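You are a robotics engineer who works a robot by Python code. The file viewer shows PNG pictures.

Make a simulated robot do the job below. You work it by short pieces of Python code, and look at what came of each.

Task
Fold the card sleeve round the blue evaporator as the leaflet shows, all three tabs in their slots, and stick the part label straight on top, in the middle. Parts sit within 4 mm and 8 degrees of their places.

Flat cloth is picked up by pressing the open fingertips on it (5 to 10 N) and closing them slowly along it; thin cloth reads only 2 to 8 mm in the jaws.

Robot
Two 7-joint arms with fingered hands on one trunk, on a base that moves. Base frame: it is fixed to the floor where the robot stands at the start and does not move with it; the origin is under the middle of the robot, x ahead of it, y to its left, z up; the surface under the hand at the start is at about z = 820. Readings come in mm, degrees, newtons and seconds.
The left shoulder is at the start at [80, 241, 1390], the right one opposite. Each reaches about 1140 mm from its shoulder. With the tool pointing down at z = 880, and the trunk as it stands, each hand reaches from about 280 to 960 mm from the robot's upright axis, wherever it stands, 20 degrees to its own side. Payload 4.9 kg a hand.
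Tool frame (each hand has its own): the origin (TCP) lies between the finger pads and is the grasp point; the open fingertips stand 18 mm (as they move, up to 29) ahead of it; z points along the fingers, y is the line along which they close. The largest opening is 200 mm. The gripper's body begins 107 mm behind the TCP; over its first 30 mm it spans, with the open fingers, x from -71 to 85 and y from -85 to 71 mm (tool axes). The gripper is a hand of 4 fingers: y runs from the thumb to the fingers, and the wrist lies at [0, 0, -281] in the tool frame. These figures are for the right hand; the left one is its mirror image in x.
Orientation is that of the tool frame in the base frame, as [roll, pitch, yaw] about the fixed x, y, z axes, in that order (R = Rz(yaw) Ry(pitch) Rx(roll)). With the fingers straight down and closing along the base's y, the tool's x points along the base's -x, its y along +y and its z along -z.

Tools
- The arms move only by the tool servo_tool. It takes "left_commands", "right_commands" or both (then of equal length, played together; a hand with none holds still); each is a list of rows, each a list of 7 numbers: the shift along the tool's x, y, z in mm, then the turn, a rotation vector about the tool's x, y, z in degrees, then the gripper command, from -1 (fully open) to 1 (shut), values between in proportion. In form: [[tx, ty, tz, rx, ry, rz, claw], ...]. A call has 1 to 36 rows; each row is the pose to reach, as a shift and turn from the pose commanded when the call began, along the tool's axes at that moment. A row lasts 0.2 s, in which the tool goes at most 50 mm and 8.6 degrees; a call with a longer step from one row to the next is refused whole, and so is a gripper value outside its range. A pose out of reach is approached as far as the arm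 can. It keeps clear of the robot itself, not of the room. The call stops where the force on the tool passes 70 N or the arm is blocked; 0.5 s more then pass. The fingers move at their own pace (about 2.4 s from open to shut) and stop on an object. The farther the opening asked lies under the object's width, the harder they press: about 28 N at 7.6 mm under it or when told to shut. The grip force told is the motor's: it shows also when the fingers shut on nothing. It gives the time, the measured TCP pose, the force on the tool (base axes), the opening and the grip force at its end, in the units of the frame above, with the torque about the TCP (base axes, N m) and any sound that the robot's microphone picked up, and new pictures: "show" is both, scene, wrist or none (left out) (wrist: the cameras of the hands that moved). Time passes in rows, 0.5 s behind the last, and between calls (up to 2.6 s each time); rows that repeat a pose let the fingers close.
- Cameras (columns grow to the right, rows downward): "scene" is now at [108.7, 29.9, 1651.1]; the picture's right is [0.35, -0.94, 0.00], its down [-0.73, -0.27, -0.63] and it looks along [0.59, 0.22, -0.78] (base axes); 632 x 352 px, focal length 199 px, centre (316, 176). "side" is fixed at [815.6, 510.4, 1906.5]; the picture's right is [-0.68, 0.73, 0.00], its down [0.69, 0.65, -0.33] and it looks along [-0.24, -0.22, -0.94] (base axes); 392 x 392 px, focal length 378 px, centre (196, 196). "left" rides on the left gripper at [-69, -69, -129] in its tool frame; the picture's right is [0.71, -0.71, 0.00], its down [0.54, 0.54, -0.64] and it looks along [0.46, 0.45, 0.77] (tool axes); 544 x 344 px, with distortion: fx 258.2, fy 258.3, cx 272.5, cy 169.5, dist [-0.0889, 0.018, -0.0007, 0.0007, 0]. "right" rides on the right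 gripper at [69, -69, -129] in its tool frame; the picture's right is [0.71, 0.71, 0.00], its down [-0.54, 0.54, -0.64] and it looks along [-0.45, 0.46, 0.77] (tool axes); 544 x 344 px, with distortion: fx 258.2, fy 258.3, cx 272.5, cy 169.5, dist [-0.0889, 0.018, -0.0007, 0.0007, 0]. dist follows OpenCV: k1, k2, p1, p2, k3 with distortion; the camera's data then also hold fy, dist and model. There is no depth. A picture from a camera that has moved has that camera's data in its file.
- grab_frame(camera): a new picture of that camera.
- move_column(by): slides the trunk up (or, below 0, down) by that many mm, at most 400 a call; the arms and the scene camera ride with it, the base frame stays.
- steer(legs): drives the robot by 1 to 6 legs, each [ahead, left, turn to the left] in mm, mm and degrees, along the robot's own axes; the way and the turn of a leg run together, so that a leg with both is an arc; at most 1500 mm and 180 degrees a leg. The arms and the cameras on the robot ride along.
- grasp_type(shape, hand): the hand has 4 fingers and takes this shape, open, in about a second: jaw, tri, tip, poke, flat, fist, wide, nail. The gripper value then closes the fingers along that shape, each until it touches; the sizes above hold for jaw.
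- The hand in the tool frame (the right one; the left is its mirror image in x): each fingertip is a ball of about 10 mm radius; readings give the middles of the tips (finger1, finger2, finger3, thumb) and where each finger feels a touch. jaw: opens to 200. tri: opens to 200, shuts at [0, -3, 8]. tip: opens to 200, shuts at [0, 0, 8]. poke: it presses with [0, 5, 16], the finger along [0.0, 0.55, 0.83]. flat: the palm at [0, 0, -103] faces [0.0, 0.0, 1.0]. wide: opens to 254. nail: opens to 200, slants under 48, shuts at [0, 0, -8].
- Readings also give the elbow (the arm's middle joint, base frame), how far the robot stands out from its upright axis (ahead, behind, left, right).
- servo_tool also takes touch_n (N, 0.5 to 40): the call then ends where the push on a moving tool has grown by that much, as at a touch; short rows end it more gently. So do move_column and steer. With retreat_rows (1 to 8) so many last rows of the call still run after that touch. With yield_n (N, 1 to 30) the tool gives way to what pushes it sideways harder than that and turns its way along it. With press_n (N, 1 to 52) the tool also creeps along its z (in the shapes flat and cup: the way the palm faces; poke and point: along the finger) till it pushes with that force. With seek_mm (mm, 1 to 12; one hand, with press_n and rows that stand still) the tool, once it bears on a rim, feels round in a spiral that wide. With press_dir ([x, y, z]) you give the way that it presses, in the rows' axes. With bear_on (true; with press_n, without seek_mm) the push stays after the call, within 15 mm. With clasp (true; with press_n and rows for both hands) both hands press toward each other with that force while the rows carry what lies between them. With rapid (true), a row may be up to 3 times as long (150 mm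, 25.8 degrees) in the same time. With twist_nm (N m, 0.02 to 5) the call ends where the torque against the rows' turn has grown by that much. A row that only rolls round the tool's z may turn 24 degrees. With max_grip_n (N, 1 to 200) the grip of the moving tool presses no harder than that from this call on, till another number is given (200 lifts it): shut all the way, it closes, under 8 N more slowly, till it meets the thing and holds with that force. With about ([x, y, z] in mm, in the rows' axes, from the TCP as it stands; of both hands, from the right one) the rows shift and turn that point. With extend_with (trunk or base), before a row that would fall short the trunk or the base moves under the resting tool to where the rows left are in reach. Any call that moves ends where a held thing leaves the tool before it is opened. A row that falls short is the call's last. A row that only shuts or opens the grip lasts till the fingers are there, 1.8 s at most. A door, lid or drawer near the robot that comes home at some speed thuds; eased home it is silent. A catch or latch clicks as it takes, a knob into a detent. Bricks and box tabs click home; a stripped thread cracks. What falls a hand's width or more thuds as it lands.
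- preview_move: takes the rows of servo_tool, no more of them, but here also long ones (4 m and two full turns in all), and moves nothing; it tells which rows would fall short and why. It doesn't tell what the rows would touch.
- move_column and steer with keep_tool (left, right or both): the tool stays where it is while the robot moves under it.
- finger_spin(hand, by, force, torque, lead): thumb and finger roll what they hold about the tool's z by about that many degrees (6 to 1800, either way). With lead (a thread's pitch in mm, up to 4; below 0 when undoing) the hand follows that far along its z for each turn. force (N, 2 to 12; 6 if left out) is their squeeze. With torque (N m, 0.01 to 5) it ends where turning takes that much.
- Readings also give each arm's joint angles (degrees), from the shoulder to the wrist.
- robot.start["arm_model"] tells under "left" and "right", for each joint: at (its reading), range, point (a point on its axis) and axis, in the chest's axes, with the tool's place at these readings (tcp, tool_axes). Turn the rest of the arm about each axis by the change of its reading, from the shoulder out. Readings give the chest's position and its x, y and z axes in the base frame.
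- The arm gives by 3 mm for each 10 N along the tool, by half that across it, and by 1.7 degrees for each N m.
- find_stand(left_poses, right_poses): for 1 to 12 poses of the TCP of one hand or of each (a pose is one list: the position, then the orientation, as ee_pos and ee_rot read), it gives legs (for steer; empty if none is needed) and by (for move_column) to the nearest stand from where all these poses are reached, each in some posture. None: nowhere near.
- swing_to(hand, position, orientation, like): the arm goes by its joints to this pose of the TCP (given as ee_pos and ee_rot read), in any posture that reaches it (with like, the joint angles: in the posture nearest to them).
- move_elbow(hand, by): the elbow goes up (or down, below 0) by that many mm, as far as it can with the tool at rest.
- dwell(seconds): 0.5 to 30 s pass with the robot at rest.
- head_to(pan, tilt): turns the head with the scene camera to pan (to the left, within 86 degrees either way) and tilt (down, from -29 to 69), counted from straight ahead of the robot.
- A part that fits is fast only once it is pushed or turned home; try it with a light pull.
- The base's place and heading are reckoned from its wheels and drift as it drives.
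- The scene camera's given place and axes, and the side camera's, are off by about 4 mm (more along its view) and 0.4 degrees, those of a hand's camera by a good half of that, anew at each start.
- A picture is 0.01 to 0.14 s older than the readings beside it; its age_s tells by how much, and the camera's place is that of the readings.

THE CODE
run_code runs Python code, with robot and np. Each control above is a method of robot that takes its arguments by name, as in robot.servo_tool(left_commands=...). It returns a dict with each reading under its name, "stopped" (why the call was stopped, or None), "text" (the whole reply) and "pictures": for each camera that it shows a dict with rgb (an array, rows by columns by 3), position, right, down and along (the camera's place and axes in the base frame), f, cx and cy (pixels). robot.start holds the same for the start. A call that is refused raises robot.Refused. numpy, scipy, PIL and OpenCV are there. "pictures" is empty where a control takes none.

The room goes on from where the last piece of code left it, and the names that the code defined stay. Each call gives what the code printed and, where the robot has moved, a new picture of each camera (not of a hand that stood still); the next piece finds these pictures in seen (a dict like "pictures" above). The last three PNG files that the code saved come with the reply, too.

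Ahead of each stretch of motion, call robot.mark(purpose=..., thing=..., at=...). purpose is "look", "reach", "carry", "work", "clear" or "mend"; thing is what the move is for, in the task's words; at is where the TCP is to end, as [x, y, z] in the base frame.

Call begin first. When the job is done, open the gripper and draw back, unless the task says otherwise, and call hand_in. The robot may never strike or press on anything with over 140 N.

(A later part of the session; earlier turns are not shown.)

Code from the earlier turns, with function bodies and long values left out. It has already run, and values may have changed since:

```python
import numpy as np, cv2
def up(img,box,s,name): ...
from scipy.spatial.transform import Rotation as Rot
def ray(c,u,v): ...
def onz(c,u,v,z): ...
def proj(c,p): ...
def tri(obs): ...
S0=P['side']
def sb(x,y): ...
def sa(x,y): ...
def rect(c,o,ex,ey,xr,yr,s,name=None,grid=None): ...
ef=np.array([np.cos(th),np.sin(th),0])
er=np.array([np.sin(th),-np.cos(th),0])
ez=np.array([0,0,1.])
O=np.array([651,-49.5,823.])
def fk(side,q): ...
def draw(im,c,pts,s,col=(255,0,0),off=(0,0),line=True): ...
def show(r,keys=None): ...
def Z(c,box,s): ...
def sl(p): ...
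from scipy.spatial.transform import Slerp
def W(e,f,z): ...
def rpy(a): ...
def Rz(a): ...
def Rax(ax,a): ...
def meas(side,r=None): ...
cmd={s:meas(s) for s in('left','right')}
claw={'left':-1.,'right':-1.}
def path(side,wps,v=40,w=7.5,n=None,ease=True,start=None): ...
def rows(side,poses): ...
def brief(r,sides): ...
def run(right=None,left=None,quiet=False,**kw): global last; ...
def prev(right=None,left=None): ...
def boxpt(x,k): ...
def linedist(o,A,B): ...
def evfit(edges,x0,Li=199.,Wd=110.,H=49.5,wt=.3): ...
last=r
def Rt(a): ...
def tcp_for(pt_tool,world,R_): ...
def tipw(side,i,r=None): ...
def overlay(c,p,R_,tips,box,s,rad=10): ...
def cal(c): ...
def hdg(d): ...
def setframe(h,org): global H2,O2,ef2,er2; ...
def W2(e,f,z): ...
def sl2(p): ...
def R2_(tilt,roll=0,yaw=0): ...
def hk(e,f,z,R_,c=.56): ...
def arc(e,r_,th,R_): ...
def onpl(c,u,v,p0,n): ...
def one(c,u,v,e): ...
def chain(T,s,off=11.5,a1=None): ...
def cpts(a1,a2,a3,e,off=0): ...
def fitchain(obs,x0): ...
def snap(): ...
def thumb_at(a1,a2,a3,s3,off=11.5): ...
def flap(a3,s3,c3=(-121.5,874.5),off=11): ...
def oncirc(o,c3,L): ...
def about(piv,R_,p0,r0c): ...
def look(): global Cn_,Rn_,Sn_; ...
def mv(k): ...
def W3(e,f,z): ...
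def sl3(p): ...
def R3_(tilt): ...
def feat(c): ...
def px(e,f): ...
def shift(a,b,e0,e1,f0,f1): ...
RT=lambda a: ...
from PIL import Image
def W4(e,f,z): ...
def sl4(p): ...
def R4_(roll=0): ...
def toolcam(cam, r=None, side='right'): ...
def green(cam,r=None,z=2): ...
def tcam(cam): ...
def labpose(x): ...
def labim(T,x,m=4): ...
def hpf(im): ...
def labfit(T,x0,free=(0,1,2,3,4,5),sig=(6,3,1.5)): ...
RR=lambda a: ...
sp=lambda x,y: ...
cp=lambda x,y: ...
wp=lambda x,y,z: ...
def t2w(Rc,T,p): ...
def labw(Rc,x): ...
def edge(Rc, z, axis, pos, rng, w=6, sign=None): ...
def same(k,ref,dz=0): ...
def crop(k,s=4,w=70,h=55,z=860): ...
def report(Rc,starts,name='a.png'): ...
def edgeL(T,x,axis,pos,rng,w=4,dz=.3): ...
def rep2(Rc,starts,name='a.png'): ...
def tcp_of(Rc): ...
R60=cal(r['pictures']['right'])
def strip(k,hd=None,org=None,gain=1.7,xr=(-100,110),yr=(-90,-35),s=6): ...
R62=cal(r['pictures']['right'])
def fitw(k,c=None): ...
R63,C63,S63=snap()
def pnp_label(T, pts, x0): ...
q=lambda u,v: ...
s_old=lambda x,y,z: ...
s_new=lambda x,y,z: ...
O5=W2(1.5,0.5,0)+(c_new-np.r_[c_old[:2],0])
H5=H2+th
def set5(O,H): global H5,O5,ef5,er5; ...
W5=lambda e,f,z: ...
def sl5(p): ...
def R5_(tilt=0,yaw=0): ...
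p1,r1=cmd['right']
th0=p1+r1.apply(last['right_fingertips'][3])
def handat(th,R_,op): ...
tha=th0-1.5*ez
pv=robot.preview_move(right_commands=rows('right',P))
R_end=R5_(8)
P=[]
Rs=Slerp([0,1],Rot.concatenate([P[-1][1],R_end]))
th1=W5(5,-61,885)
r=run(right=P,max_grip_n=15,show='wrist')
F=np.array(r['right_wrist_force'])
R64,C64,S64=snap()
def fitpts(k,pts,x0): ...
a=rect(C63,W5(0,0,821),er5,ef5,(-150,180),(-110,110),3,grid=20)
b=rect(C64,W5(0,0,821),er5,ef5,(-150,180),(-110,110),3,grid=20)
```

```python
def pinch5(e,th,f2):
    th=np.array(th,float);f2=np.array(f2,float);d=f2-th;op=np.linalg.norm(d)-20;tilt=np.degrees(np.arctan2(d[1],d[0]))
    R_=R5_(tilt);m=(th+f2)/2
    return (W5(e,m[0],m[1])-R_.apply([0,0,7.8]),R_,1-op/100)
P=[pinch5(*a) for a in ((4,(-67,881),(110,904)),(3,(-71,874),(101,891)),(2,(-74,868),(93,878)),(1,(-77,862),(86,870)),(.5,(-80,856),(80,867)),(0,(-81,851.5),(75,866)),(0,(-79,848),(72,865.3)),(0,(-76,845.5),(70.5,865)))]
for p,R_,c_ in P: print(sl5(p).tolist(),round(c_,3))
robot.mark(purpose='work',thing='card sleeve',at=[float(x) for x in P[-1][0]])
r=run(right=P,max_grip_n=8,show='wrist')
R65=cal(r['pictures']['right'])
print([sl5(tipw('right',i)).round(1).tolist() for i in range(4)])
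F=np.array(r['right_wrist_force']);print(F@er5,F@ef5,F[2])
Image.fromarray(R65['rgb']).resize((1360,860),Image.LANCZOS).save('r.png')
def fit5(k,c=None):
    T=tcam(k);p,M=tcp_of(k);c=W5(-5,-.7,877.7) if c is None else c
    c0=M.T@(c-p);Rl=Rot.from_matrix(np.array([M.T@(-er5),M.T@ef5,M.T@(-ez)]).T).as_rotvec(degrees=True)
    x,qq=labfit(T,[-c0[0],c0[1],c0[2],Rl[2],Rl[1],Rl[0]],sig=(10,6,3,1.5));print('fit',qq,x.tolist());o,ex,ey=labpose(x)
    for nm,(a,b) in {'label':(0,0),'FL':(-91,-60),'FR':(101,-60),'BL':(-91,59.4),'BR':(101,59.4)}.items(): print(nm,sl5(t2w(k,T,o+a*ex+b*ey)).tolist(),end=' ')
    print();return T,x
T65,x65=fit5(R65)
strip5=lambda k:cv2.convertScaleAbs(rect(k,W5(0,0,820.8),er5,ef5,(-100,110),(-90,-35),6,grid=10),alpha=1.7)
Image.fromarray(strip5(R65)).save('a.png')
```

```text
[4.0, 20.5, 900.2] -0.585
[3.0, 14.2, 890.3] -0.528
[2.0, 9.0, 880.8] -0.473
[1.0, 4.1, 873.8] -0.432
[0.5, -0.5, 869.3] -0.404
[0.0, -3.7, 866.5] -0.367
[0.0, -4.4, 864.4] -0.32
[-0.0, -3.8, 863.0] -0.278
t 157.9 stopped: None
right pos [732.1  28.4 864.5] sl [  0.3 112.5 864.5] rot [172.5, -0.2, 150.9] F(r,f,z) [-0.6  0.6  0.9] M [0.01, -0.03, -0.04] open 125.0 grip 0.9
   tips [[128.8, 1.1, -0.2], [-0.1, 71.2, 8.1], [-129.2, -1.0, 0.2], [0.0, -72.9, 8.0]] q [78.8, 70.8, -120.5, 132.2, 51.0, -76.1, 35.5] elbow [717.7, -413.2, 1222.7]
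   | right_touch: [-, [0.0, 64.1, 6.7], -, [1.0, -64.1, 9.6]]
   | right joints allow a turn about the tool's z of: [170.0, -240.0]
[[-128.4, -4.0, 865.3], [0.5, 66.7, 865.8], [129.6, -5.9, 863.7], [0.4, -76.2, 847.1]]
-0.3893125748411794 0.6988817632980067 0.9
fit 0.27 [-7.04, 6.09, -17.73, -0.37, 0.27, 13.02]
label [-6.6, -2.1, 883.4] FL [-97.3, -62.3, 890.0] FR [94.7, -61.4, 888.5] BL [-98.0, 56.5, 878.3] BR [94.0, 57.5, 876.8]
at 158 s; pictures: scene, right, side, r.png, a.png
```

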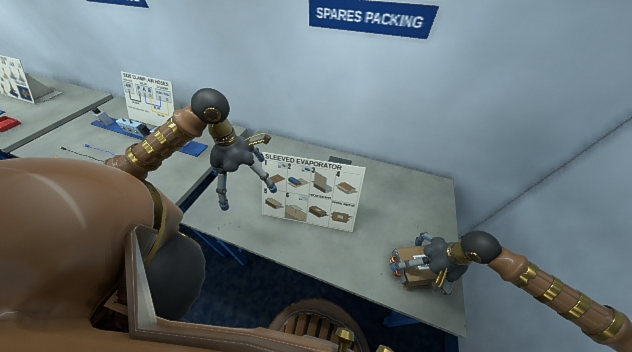

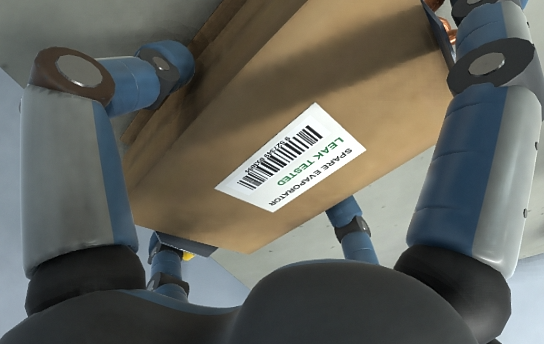

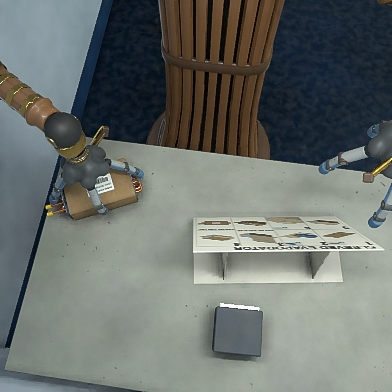

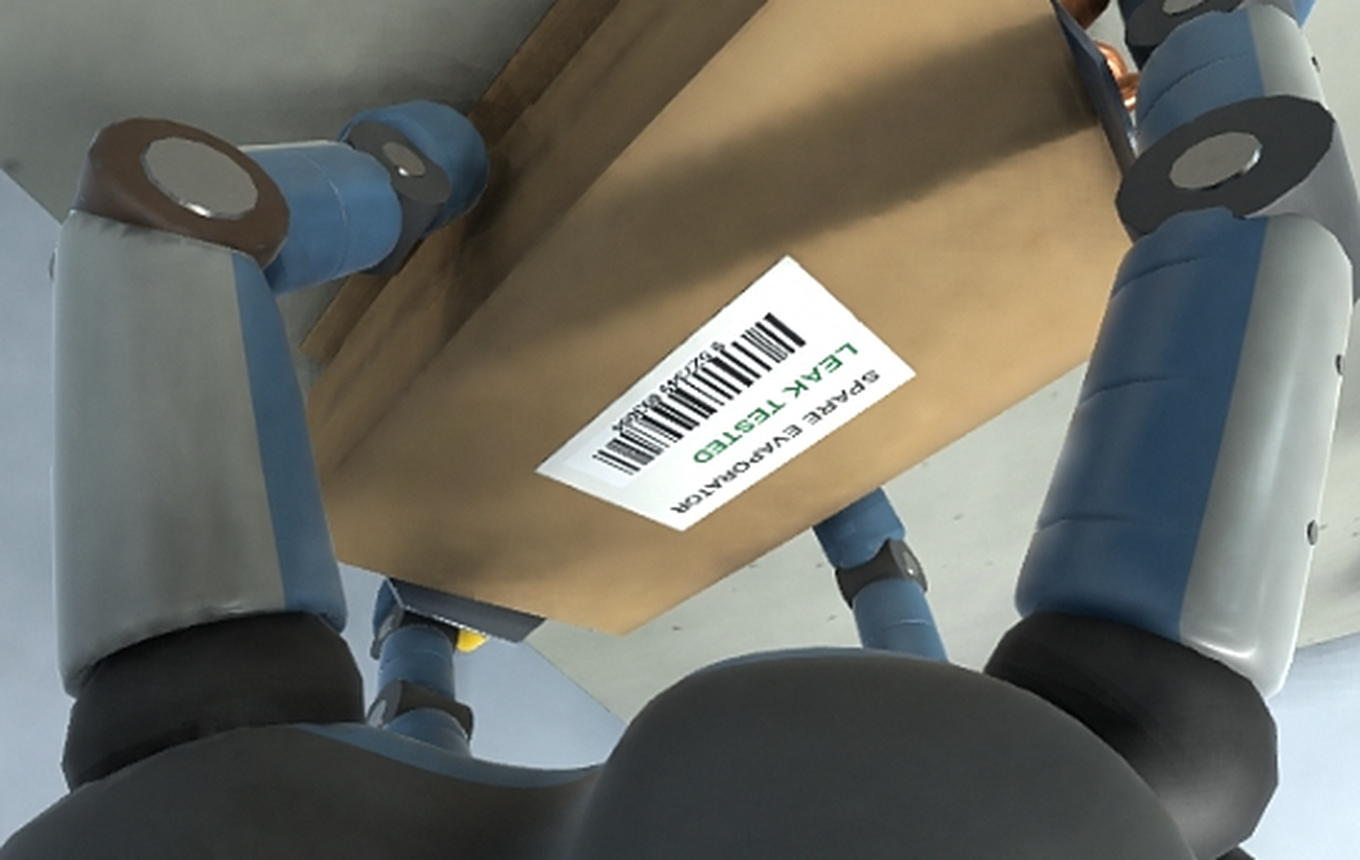

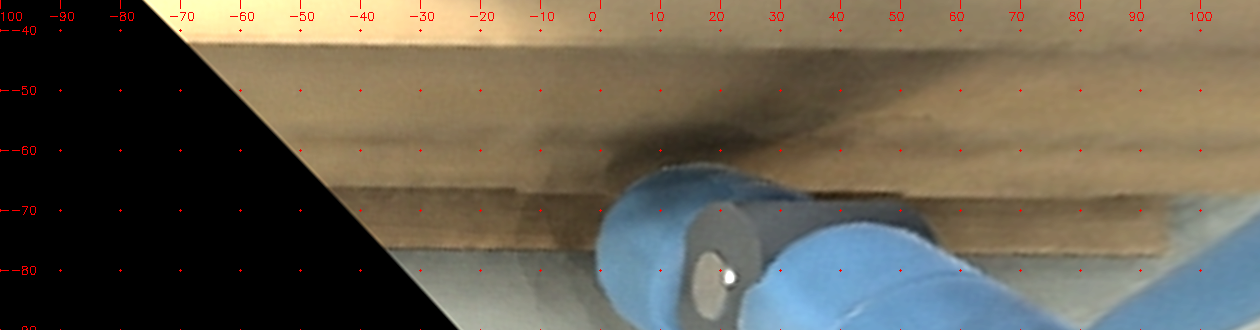

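```python
p1,r1=cmd['right']
def pinchrel(dth,df2,base,op0,c0):
    # move thumb / finger by (df,dz) from the base pose
    p,R_=base;th=p+R_.apply([0,-(op0/2+10),8]);f2=p+R_.apply([0,op0/2+10,8])
    th2=th+dth[0]*ef5+dth[1]*ez;f22=f2+df2[0]*ef5+df2[1]*ez
    a=lambda d:np.degrees(np.arctan2(d[2],d@ef5));Rn=Rax(er5,a(f22-th2)-a(f2-th))*R_
    dop=np.linalg.norm(f22-th2)-np.linalg.norm(f2-th)
    return ((th2+f22)/2-Rn.apply([0,0,8]),Rn,c0-dop/100)
base=(p1,r1);c0=claw['right']
P=[pinchrel((2*a,-12*a),(0,2.5*a),base,124,c0) for a in (.2,.5,.8,1)]
for p,R_,c_ in P: print(sl5(p).tolist(),round(c_,3))
P=[(p,R_,c0) for p,R_,c_ in P]   # the opening hardly changes
robot.mark(purpose='work',thing='sleeve tabs',at=[float(x) for x in P[-1][0]])
r=run(right=P,max_grip_n=5,show='wrist')
R66=cal(r['pictures']['right'])
print([sl5(tipw('right',i)).round(1).tolist() for i in range(4)])
F=np.array(r['right_wrist_force']);print(F@er5,F@ef5,F[2])
Image.fromarray(R66['rgb']).resize((1360,860),Image.LANCZOS).save('r.png')
T66,x66=fit5(R66,W5(-6.5,-2.5,879))
Image.fromarray(strip5(R66)).save('a.png')
```

```text
[-0.0, -3.7, 862.0] -0.278
[-0.0, -3.7, 860.5] -0.279
[0.0, -3.6, 859.1] -0.282
[0.0, -3.6, 858.1] -0.285
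t 159.1 stopped: None
right pos [732.2  27.5 859.7] sl [  1.  111.9 859.7] rot [167.2, 0.0, 150.9] F(r,f,z) [ 0.9 -0.8  0.3] M [-0.11, 0.07, 0.01] open 128.0 grip 0.2
   tips [[142.4, -0.4, -9.8], [0.0, 73.6, 8.4], [-142.6, 0.1, -11.5], [0.0, -72.9, 8.0]] q [83.0, 69.9, -123.4, 133.7, 44.9, -71.5, 34.7] elbow [694.9, -434.7, 1213.0]
   | right_touch: [-, [0.2, 66.4, 6.3], -, [-0.2, -65.1, 10.5]]
   | right joints allow a turn about the tool's z of: [160.0, -250.0]
[[-141.5, -8.3, 869.2], [0.9, 67.9, 867.8], [143.5, -8.1, 870.9], [1.0, -75.0, 835.7]]
0.5839688622617691 -1.04832264494701 0.3
fit 0.3 [-7.18, 9.29, -18.33, -0.28, 0.45, 14.03]
label [-6.6, 0.6, 878.1] FL [-97.3, -59.9, 880.1] FR [94.7, -58.9, 878.7] BL [-97.9, 59.5, 877.4] BR [94.1, 60.5, 876.0]
at 159 s; pictures: scene, right, side, r.png, a.png
```

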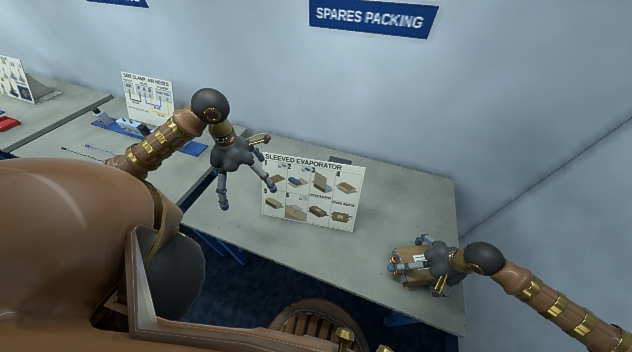

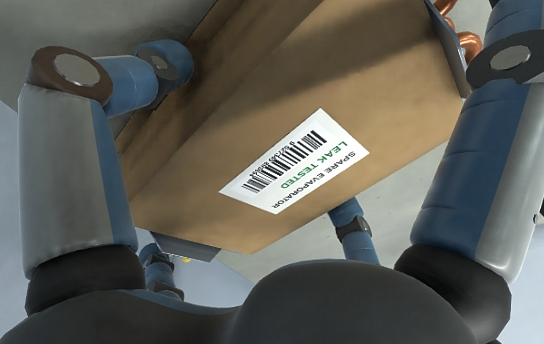

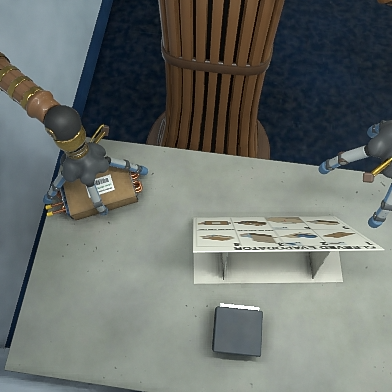

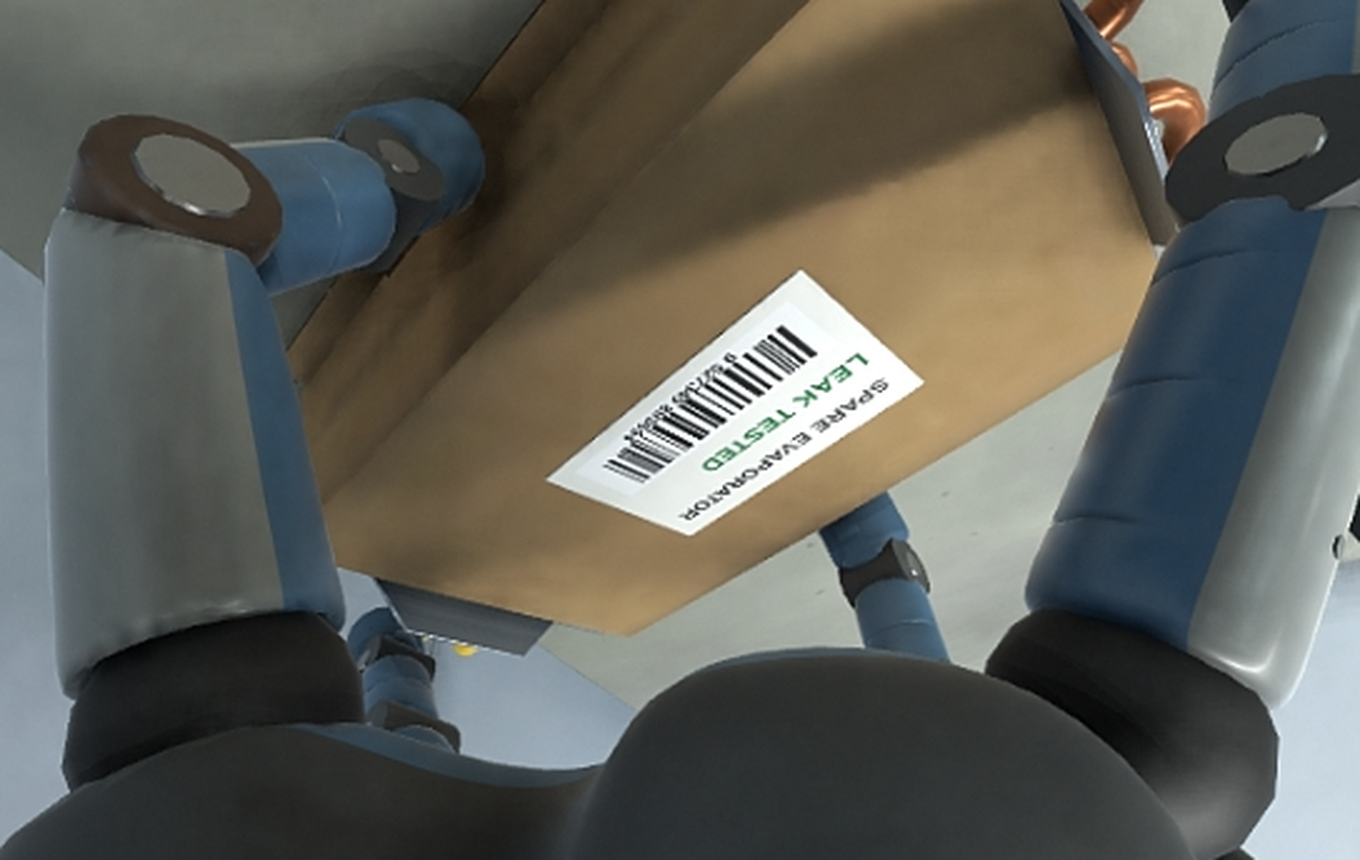

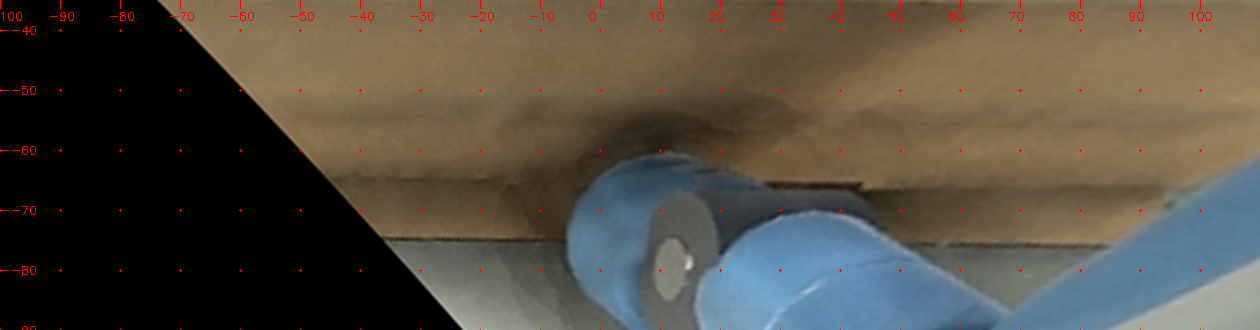

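```python
base=cmd['right'];c0=claw['right']
P=[pinchrel((3.8*a,-2.5*b),(-1.7*a,0),base,126.5,c0) for a,b in ((.6,.4),(1,.8),(1,1))]
cl=c0+.054;P=[(p,R_,cl) for p,R_,c_ in P]
robot.mark(purpose='work',thing='sleeve tabs',at=[float(x) for x in P[-1][0]])
r=run(right=P,max_grip_n=4,show='wrist')
R67=cal(r['pictures']['right'])
print([sl5(tipw('right',i)).round(1).tolist() for i in range(4)])
F=np.array(r['right_wrist_force']);print(F@er5,F@ef5,F[2])
Image.fromarray(R67['rgb']).resize((1360,860),Image.LANCZOS).save('r.png')
T67,x67=fit5(R67,W5(-6.5,-1,878))
Image.fromarray(np.vstack([strip5(R66),strip5(R67)])).save('a.png')
```

```text
t 160.1 stopped: None
right pos [732.7  29.9 858.7] sl [ -0.4 113.9 858.7] rot [166.0, -0.1, 151.0] F(r,f,z) [-0.5 -1.6  1.2] M [-0.32, 0.13, -0.02] open 125.6 grip 4.6
   tips [[131.7, -0.1, -1.4], [0.2, 72.6, 9.0], [-128.6, -1.2, -1.5], [0.0, -72.9, 8.0]] q [84.0, 69.7, -123.9, 134.0, 43.9, -70.4, 34.3] elbow [690.3, -439.1, 1211.6]
   | right_touch: [[104.5, -1.3, -31.8], [-0.1, 63.4, 7.0], [-128.8, 8.0, 1.3], [-2.2, -73.0, 15.0]]
   | right joints allow a turn about the tool's z of: [160.0, -250.0]
[[-131.5, -4.1, 860.3], [-0.1, 69.2, 867.5], [128.8, -4.6, 859.6], [0.3, -72.2, 833.3]]
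-0.9210907313425831 -1.428842841125218 1.2
fit 0.31 [-7.07, 7.69, -19.1, -0.23, 0.28, 15.27]
label [-6.4, -2.0, 877.8] FL [-97.0, -62.4, 879.7] FR [94.9, -61.5, 878.5] BL [-97.7, 56.9, 877.0] BR [94.3, 57.9, 875.8]
at 160 s; pictures: scene, side, r.png, a.png
```

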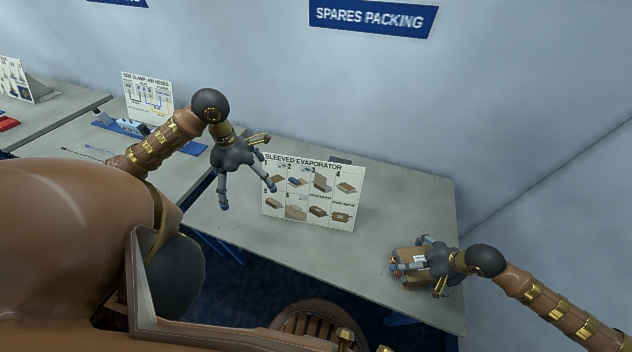

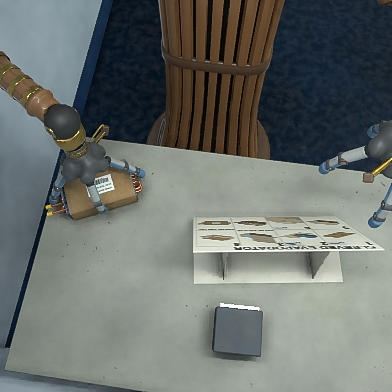

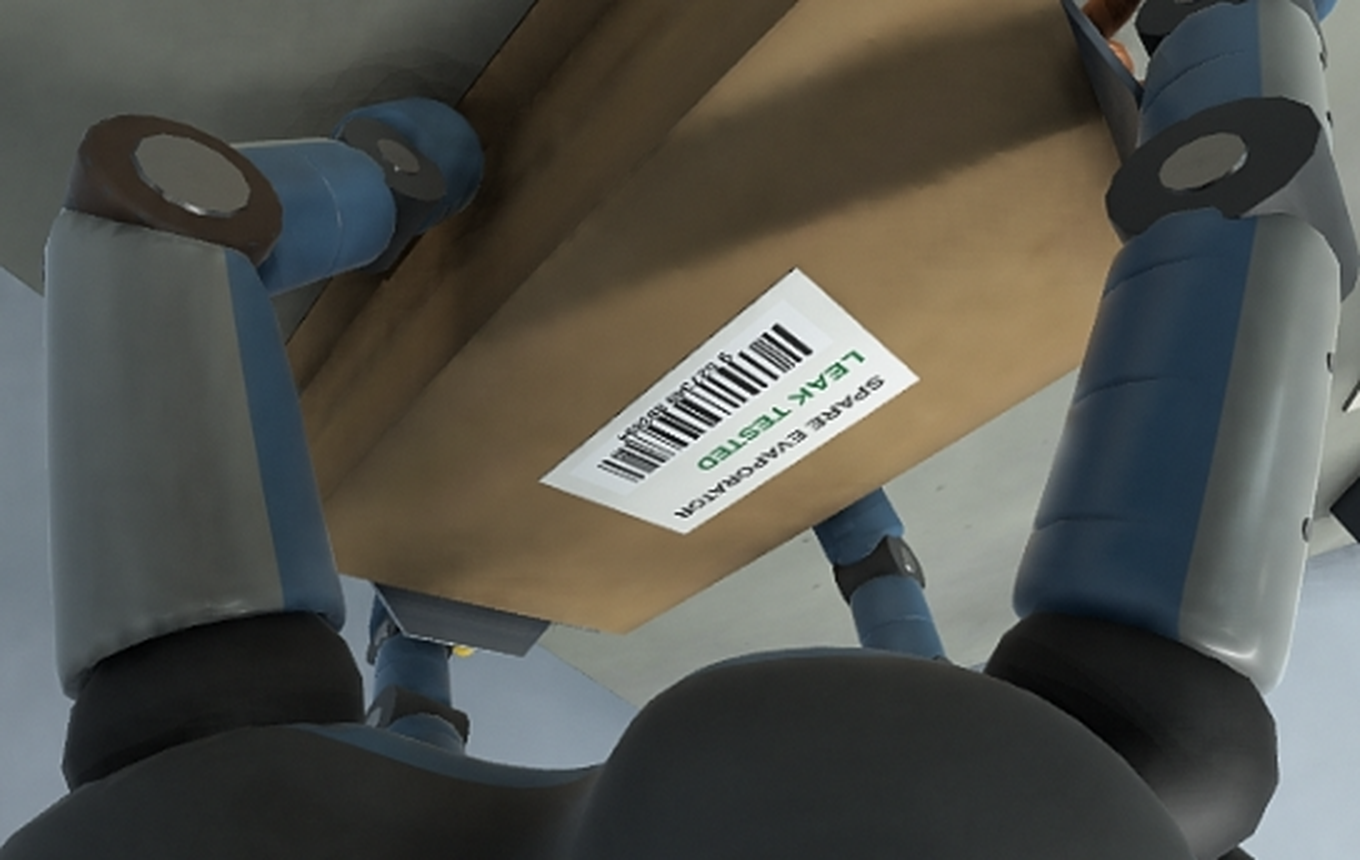

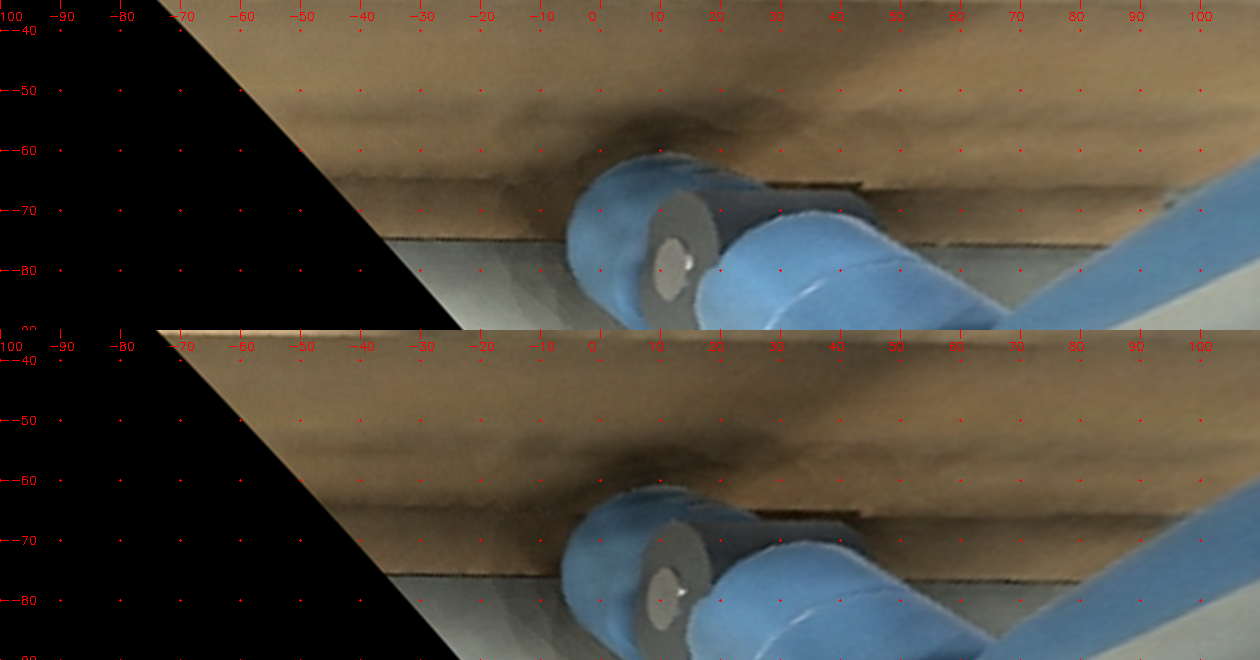

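```python
base=cmd['right'];c0=claw['right']
def swing(dang,dR,base,op0=125.6):
    p,R_=base;f2=p+R_.apply([0,op0/2+10,8]);Rn=Rax(er5,dang)*R_
    return (f2-Rn.apply([0,(op0+dR)/2+10,8]),Rn)
P=[(*swing(-27*a,7*min(1,2*a),base),1-(125.6+7*min(1,2*a)+(.01 if a<.2 else 0))/100) for a in (.12,.34,.6,.85,1)]
P[0]=(P[0][0],P[0][1],1-129/100)
robot.mark(purpose='mend',thing='sleeve tabs',at=[float(x) for x in P[-1][0]])
r=run(right=P,max_grip_n=8,show='wrist')
R68=cal(r['pictures']['right'])
print([sl5(tipw('right',i)).round(1).tolist() for i in range(4)])
F=np.array(r['right_wrist_force']);print(F@er5,F@ef5,F[2])
Image.fromarray(R68['rgb']).resize((1360,860),Image.LANCZOS).save('r.png')
```

```text
t 161.7 stopped: None
right pos [731.8  29.6 891.4] sl [ -0.8 113.1 891.4] rot [-168.1, 0.0, 150.8] F(r,f,z) [-0.5  1.6 -0.9] M [0.01, -0.02, -0.06] open 134.1 grip 0.0
   tips [[130.8, -0.3, -1.0], [-0.1, 76.4, 8.1], [-129.3, -0.9, -0.2], [-0.1, -76.2, 8.1]] q [64.8, 73.1, -112.3, 123.5, 70.7, -91.2, 37.1] elbow [780.9, -329.1, 1245.6]
   | right_touch: [-, [-0.6, 68.1, 10.9], -, -]
   | right joints allow a turn about the tool's z of: [140.0, -210.0]
[[-131.2, -4.0, 892.4], [-0.2, 69.0, 867.7], [128.9, -5.1, 891.8], [-0.4, -80.3, 899.2]]
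-0.03107931452920476 1.699715881024942 -0.9
at 162 s; pictures: scene, right, side, r.png
```

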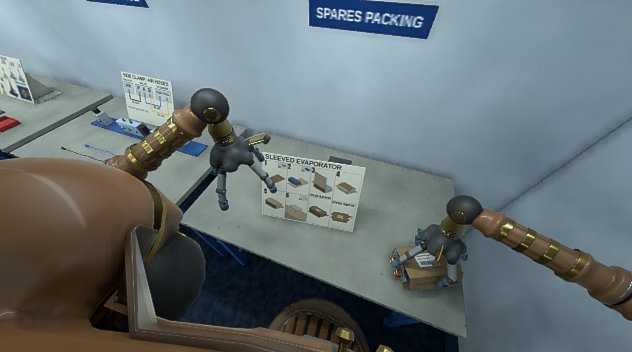

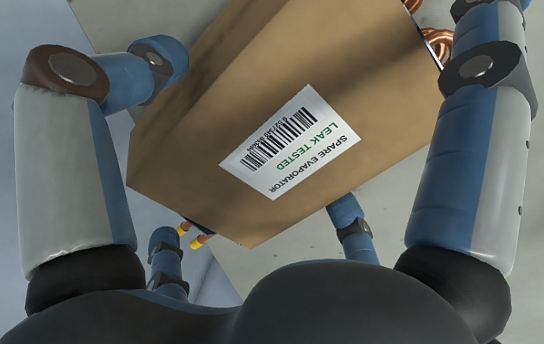

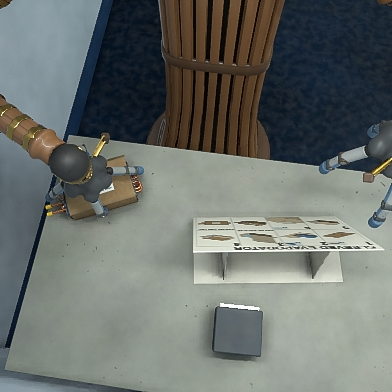

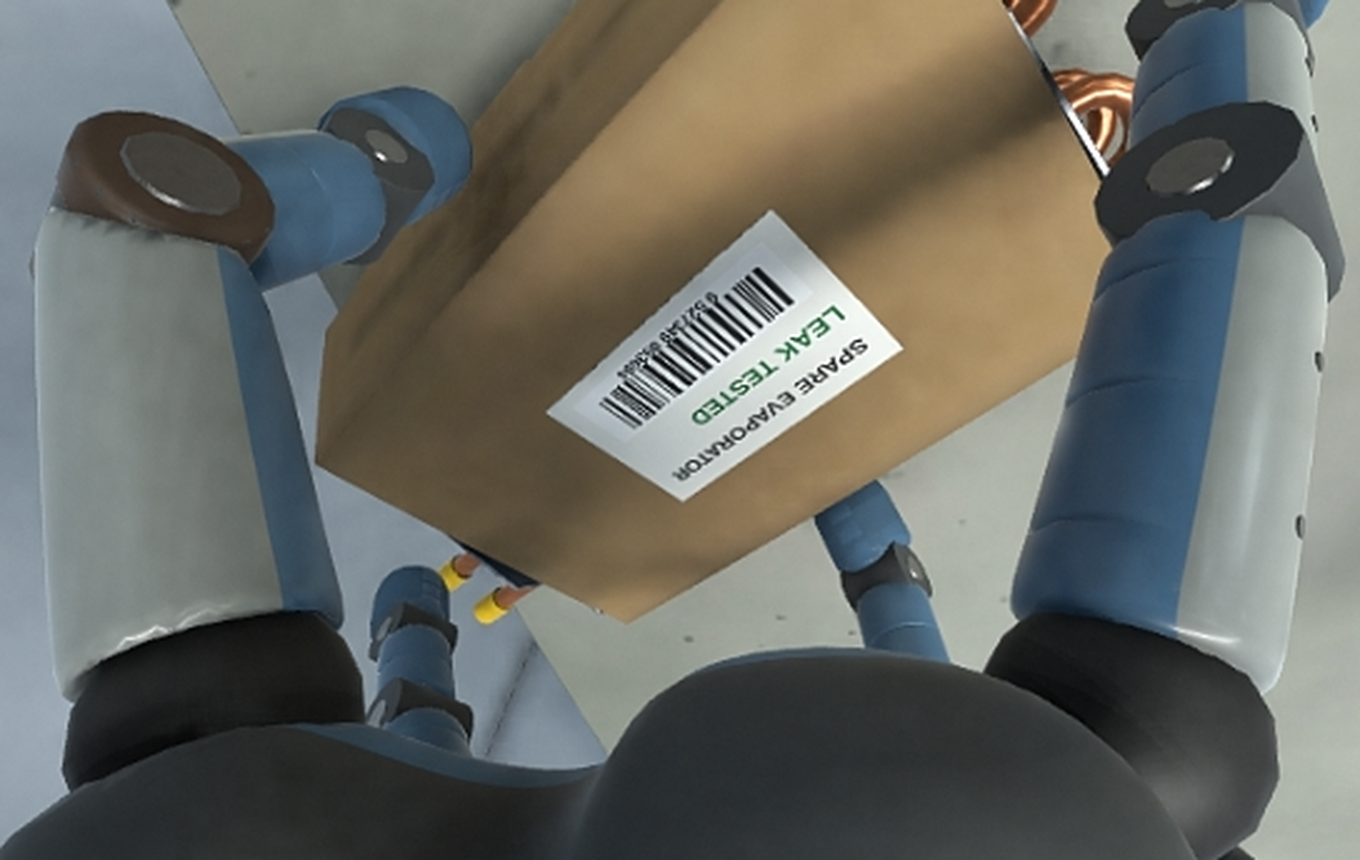

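```python
T68,x68=fitpts(R68,[(772,208),(546,412),(683,501),(903,349)],[-6,0,-10,0,0,6])
for nm,(u,v),e_ in (('hinge R',(316,460),94.5),('foot R',(325,330),94.5)):
    oo,d=ray(R68,*q(u,v));t=(e_-(oo-O5)@er5)/(d@er5);print(nm,sl5(oo+t*d))
print(sl5(tcp_of(R68)[0]),sl5(cmd['right'][0]))
```

```text
fit [-6.87, 6.0, -1.52, -0.39, 0.63, 2.31] 0.25
label [ -6.    3.3 891.6]
FL [-96.6 -55.1 907.6]
FR [ 95.4 -54.5 904.9]
BL [-97.3  60.6 878.2]
BR [ 94.7  61.2 875.5]
hinge R [ 94.5 -56.4 902.6]
foot R [ 94.5 -85.2 859.2]
[  0.9  -2.9 891.3] [ -0.   -3.2 891.6]
at 162 s; pictures: none, as the robot has not moved
```

```python
W_=[((-79.8,890),(70,867.5)),((-77.5,879),(69.5,867)),((-75,868),(69,866.5)),((-73,858),(68.8,866)),((-72,851.5),(68.5,866)),((-70.8,848.5),(68.3,866)),((-69.5,846.5),(68.2,866)),((-68.6,844.5),(68,866))]
P=[pinch5(-1,*a) for a in W_]
ops=[131,127,124,124,121,121,118,118]
P=[(p,R_,1-o/100) for (p,R_,c_),o in zip(P,ops)]
print([round(100*(1-pinch5(0,*a)[2]),1) for a in W_])
robot.mark(purpose='work',thing='sleeve tabs',at=[float(x) for x in P[-1][0]])
r=run(right=P,max_grip_n=6,show='wrist')
R69=cal(r['pictures']['right'])
print([sl5(tipw('right',i)).round(1).tolist() for i in range(4)])
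F=np.array(r['right_wrist_force']);print(F@er5,F@ef5,F[2])
Image.fromarray(R69['rgb']).resize((1360,860),Image.LANCZOS).save('r.png')
T69,x69=fit5(R69,W5(-6.5,-1,878))
Image.fromarray(strip5(R69)).save('a.png')
```

```text
[np.float64(131.5), np.float64(127.5), np.float64(124.0), np.float64(122.0), np.float64(121.2), np.float64(120.2), np.float64(119.1), np.float64(118.3)]
t 163.8 stopped: None
right pos [732.1  30.7 864.2] sl [ -1.4 114.1 864.2] rot [171.6, -0.1, 150.6] F(r,f,z) [ 0.5 -0.8  4.9] M [-0.1, 0.09, -0.13] open 118.5 grip 2.5
   tips [[123.0, 0.1, 3.2], [0.5, 69.8, 8.3], [-121.5, -1.1, 4.3], [0.7, -69.3, 8.1]] q [79.1, 70.5, -120.8, 132.5, 49.7, -75.6, 35.9] elbow [716.8, -415.5, 1221.2]
   | right_touch: [[101.8, -0.6, -25.4], [0.3, 61.8, 7.3], [-100.0, -0.5, -25.4], [-0.1, -61.7, 8.9]]
   | right joints allow a turn about the tool's z of: [170.0, -250.0]
   | heard: click, click, click
[[-123.7, -1.8, 861.3], [-0.9, 67.3, 866.2], [120.8, -4.0, 859.6], [-1.8, -70.3, 846.1]]
0.2632562058718252 -0.8835701274205524 4.9
fit 0.25 [-5.78, 3.35, -12.92, -0.6, 0.4, 8.86]
label [-6.0, -1.7, 878.2] FL [-96.6, -62.2, 879.2] FR [95.3, -61.0, 878.1] BL [-97.4, 57.1, 878.3] BR [94.6, 58.3, 877.2]
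at 164 s; pictures: scene, right, side, r.png, a.png
```

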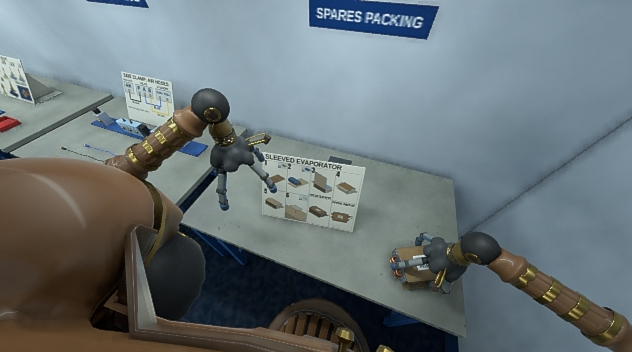

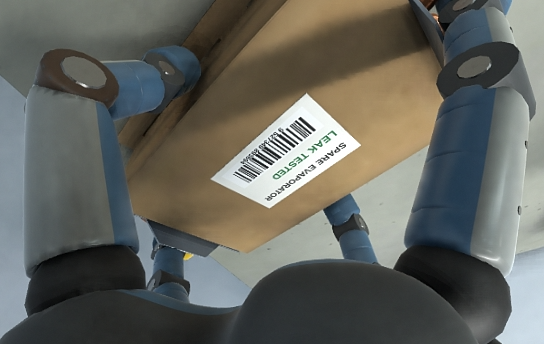

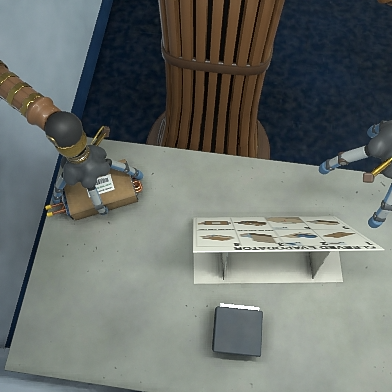

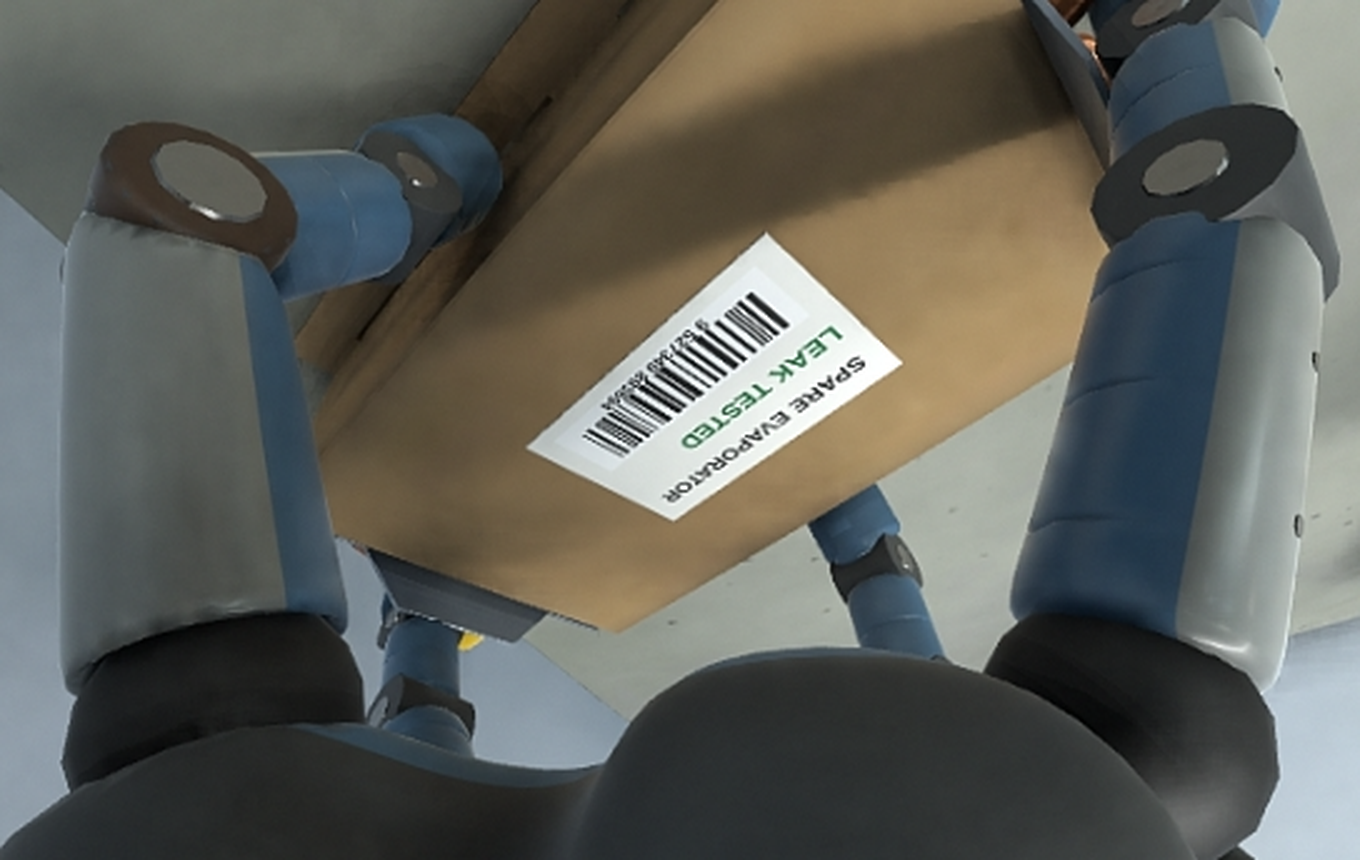

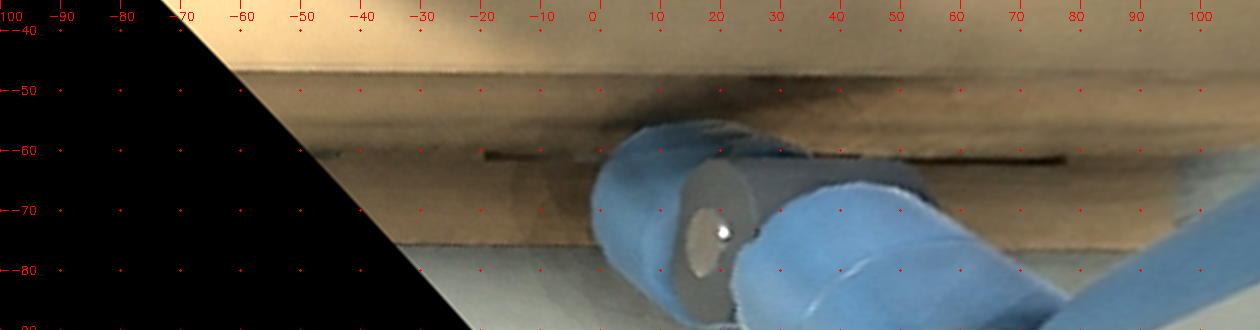

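```python
R69b,C69,S69=snap()
a=rect(S0,W(0,0,821),er,ef,(-200,200),(-80,420),1.6,grid=40);b=rect(S69,W(0,0,821),er,ef,(-200,200),(-80,420),1.6,grid=40)
Image.fromarray(np.hstack([a,b])).save('a.png')
out=[]
for k,x in ((R60,x60),(R62,x62),(R69b,x69)):
    T=tcam(k);o,ex,ey=labpose(x);out.append(np.hstack([cv2.convertScaleAbs(rect(T,o,ex,ey,(-115,-80),(-25,60),5,grid=10),alpha=1.6),cv2.convertScaleAbs(rect(T,o,ex,ey,(90,140),(-25,60),5,grid=10),alpha=1.6)]))
Image.fromarray(cv2.resize(np.hstack(out),None,fx=1.15,fy=1.15)).save('b.png')
```

```text
at 164 s; pictures: a.png, b.png
```

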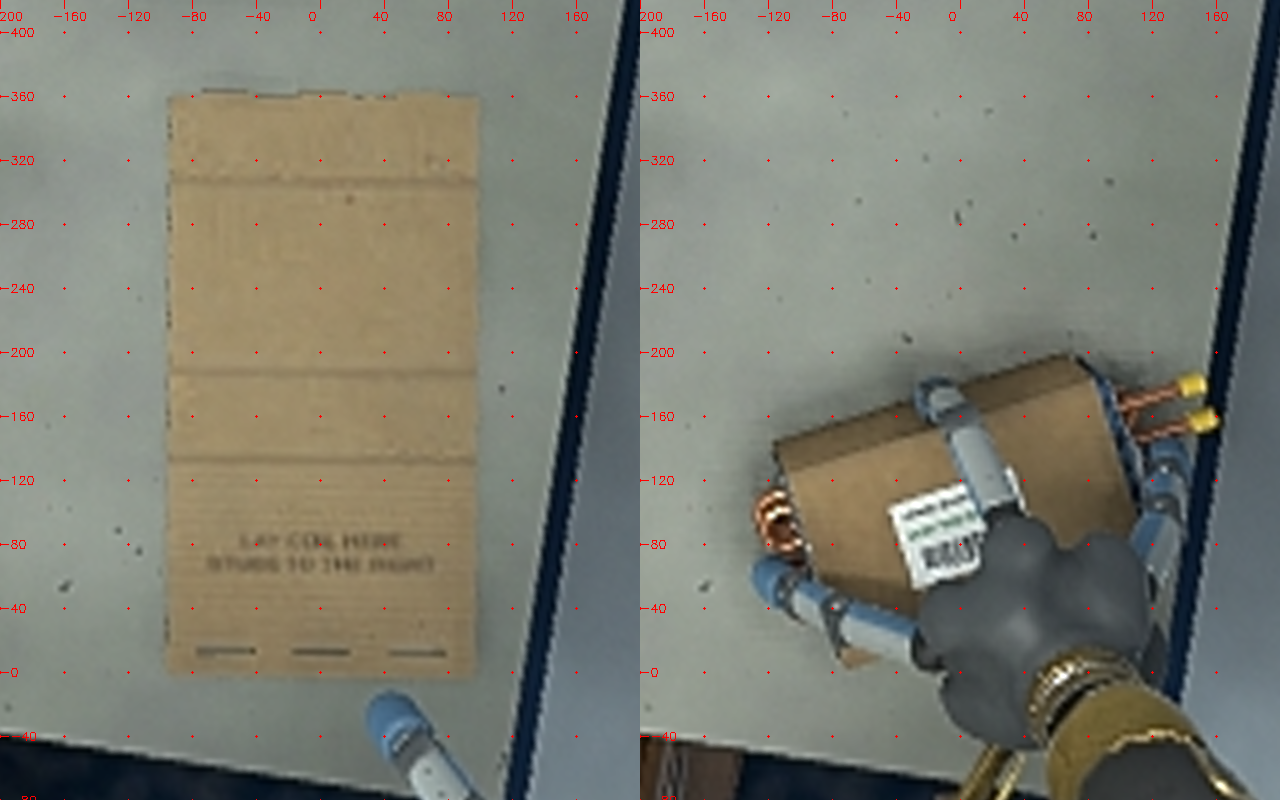

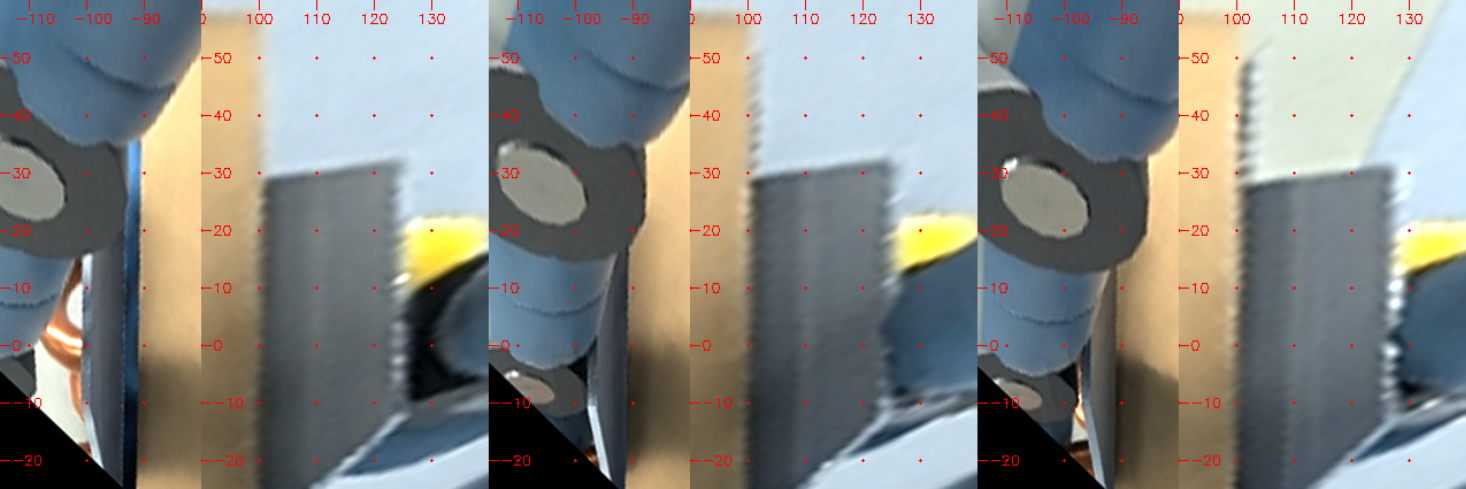

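```python
p1,r1=cmd['right']
set5(W5(-1.1,-1.7,0)-0*ez,H5+0.2);O5[2]=0
RY=R5_(0,90)
pe=W5(1.5,0,905)
robot.mark(purpose='clear',thing='card sleeve',at=[float(x) for x in W5(0,0,906)])
P=[(p1+1*ez,r1,-.34),(p1+2*ez,r1,-.42),(p1+8*ez,Rax(er5,-1.5)*r1,-.42)]
P+=[(p,r_,-.42) for p,r_,c_ in path('right',[(W5(0,0,906),R5_(0),None)],n=3,start=P[-1][:2])]
r=run(right=P,max_grip_n=10,show='wrist')
R70=cal(r['pictures']['right']);T70,x70=fit5(R70,W5(-5,0,878))
L=np.array(labw(R70,x70));slope=np.degrees((L[1,2]+L[2,2]-L[3,2]-L[4,2])/100);print('slope',slope,L[0])
shut=abs(slope)<1 and abs(L[0,2]-878)<2.5 and 'right_touch' not in r['text']
print('shut',shut)
if shut:
    robot.mark(purpose='mend',thing='part label',at=[float(x) for x in pe])
    Q=path('right',[(pe,RY,None)],w=8.3)
    Q=[(p,r_,min(.14,-.42+.16*(i+1))) for i,(p,r_,c_) in enumerate(Q)]
    r=run(right=Q,show='wrist')
    R71=cal(r['pictures']['right']);T71,x71=fit5(R71,W5(-5,0,878))
    print([sl5(tipw('right',i)).round(1).tolist() for i in range(4)])
    o,ex,ey=labpose(x71);rect(T71,o,ex,ey,(-125,135),(-90,90),5,'a.png',grid=10)
o,ex,ey=labpose(x70);rect(T70,o,ex,ey,(-125,135),(-90,90),5,'b.png',grid=10);
```

```text
t 165.5 stopped: None
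right pos [732.6  29.6 906.7] sl [ -0.2 113.6 906.7] rot [-180.0, -0.3, 151.0] F(r,f,z) [0.8 0.6 0.5] M [0.0, 0.0, 0.01] open 141.5 grip 0.0
   tips [[140.6, 0.4, -9.0], [0.2, 80.4, 8.0], [-145.4, 0.2, -11.9], [0.0, -81.4, 7.7]] q [73.0, 73.6, -113.6, 131.8, 62.1, -84.1, 37.0] elbow [752.7, -383.8, 1245.3]
   | right joints allow a turn about the tool's z of: [150.0, -230.0]
fit 0.3 [-5.95, 1.75, 28.4, -0.19, 0.43, 0.54]
label [-5.4, -1.2, 878.2] FL [-96.3, -61.4, 879.8] FR [95.7, -61.0, 877.4] BL [-96.6, 58.0, 878.8] BR [95.4, 58.4, 876.4] 
slope 0.47492421617211245 [ -0.3  23.8 878.2]
shut True
t 168.3 stopped: None
right pos [732.7  31.2 905.1] sl [ -1.3 114.8 905.1] rot [-179.9, 0.0, -118.9] F(r,f,z) [-0.1  0.2 -0.3] M [0.02, 0.04, 0.0] open 85.4 grip 0.1
   tips [[145.1, -0.1, -12.9], [0.1, 52.4, 8.3], [-141.3, -0.2, -8.5], [0.1, -52.4, 9.3]] q [64.8, 88.4, -121.8, 131.6, 66.2, -67.9, -44.7] elbow [799.6, -340.4, 1357.3]
   | right joints allow a turn about the tool's z of: [240.0, -140.0]
fit 0.42 [2.74, 9.3, 28.15, 90.07, 0.08, -0.34]
label [-7.6, 2.0, 876.8] FL [-98.8, -57.8, 876.8] FR [93.2, -58.3, 876.3] BL [-98.5, 61.6, 877.2] BR [93.5, 61.1, 876.6] 
[[0.8, -145.6, 918.0], [-51.7, -0.7, 896.7], [0.8, 140.8, 913.6], [53.1, -0.6, 895.9]]
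at 168 s; pictures: scene, right, side, a.png, b.png
```

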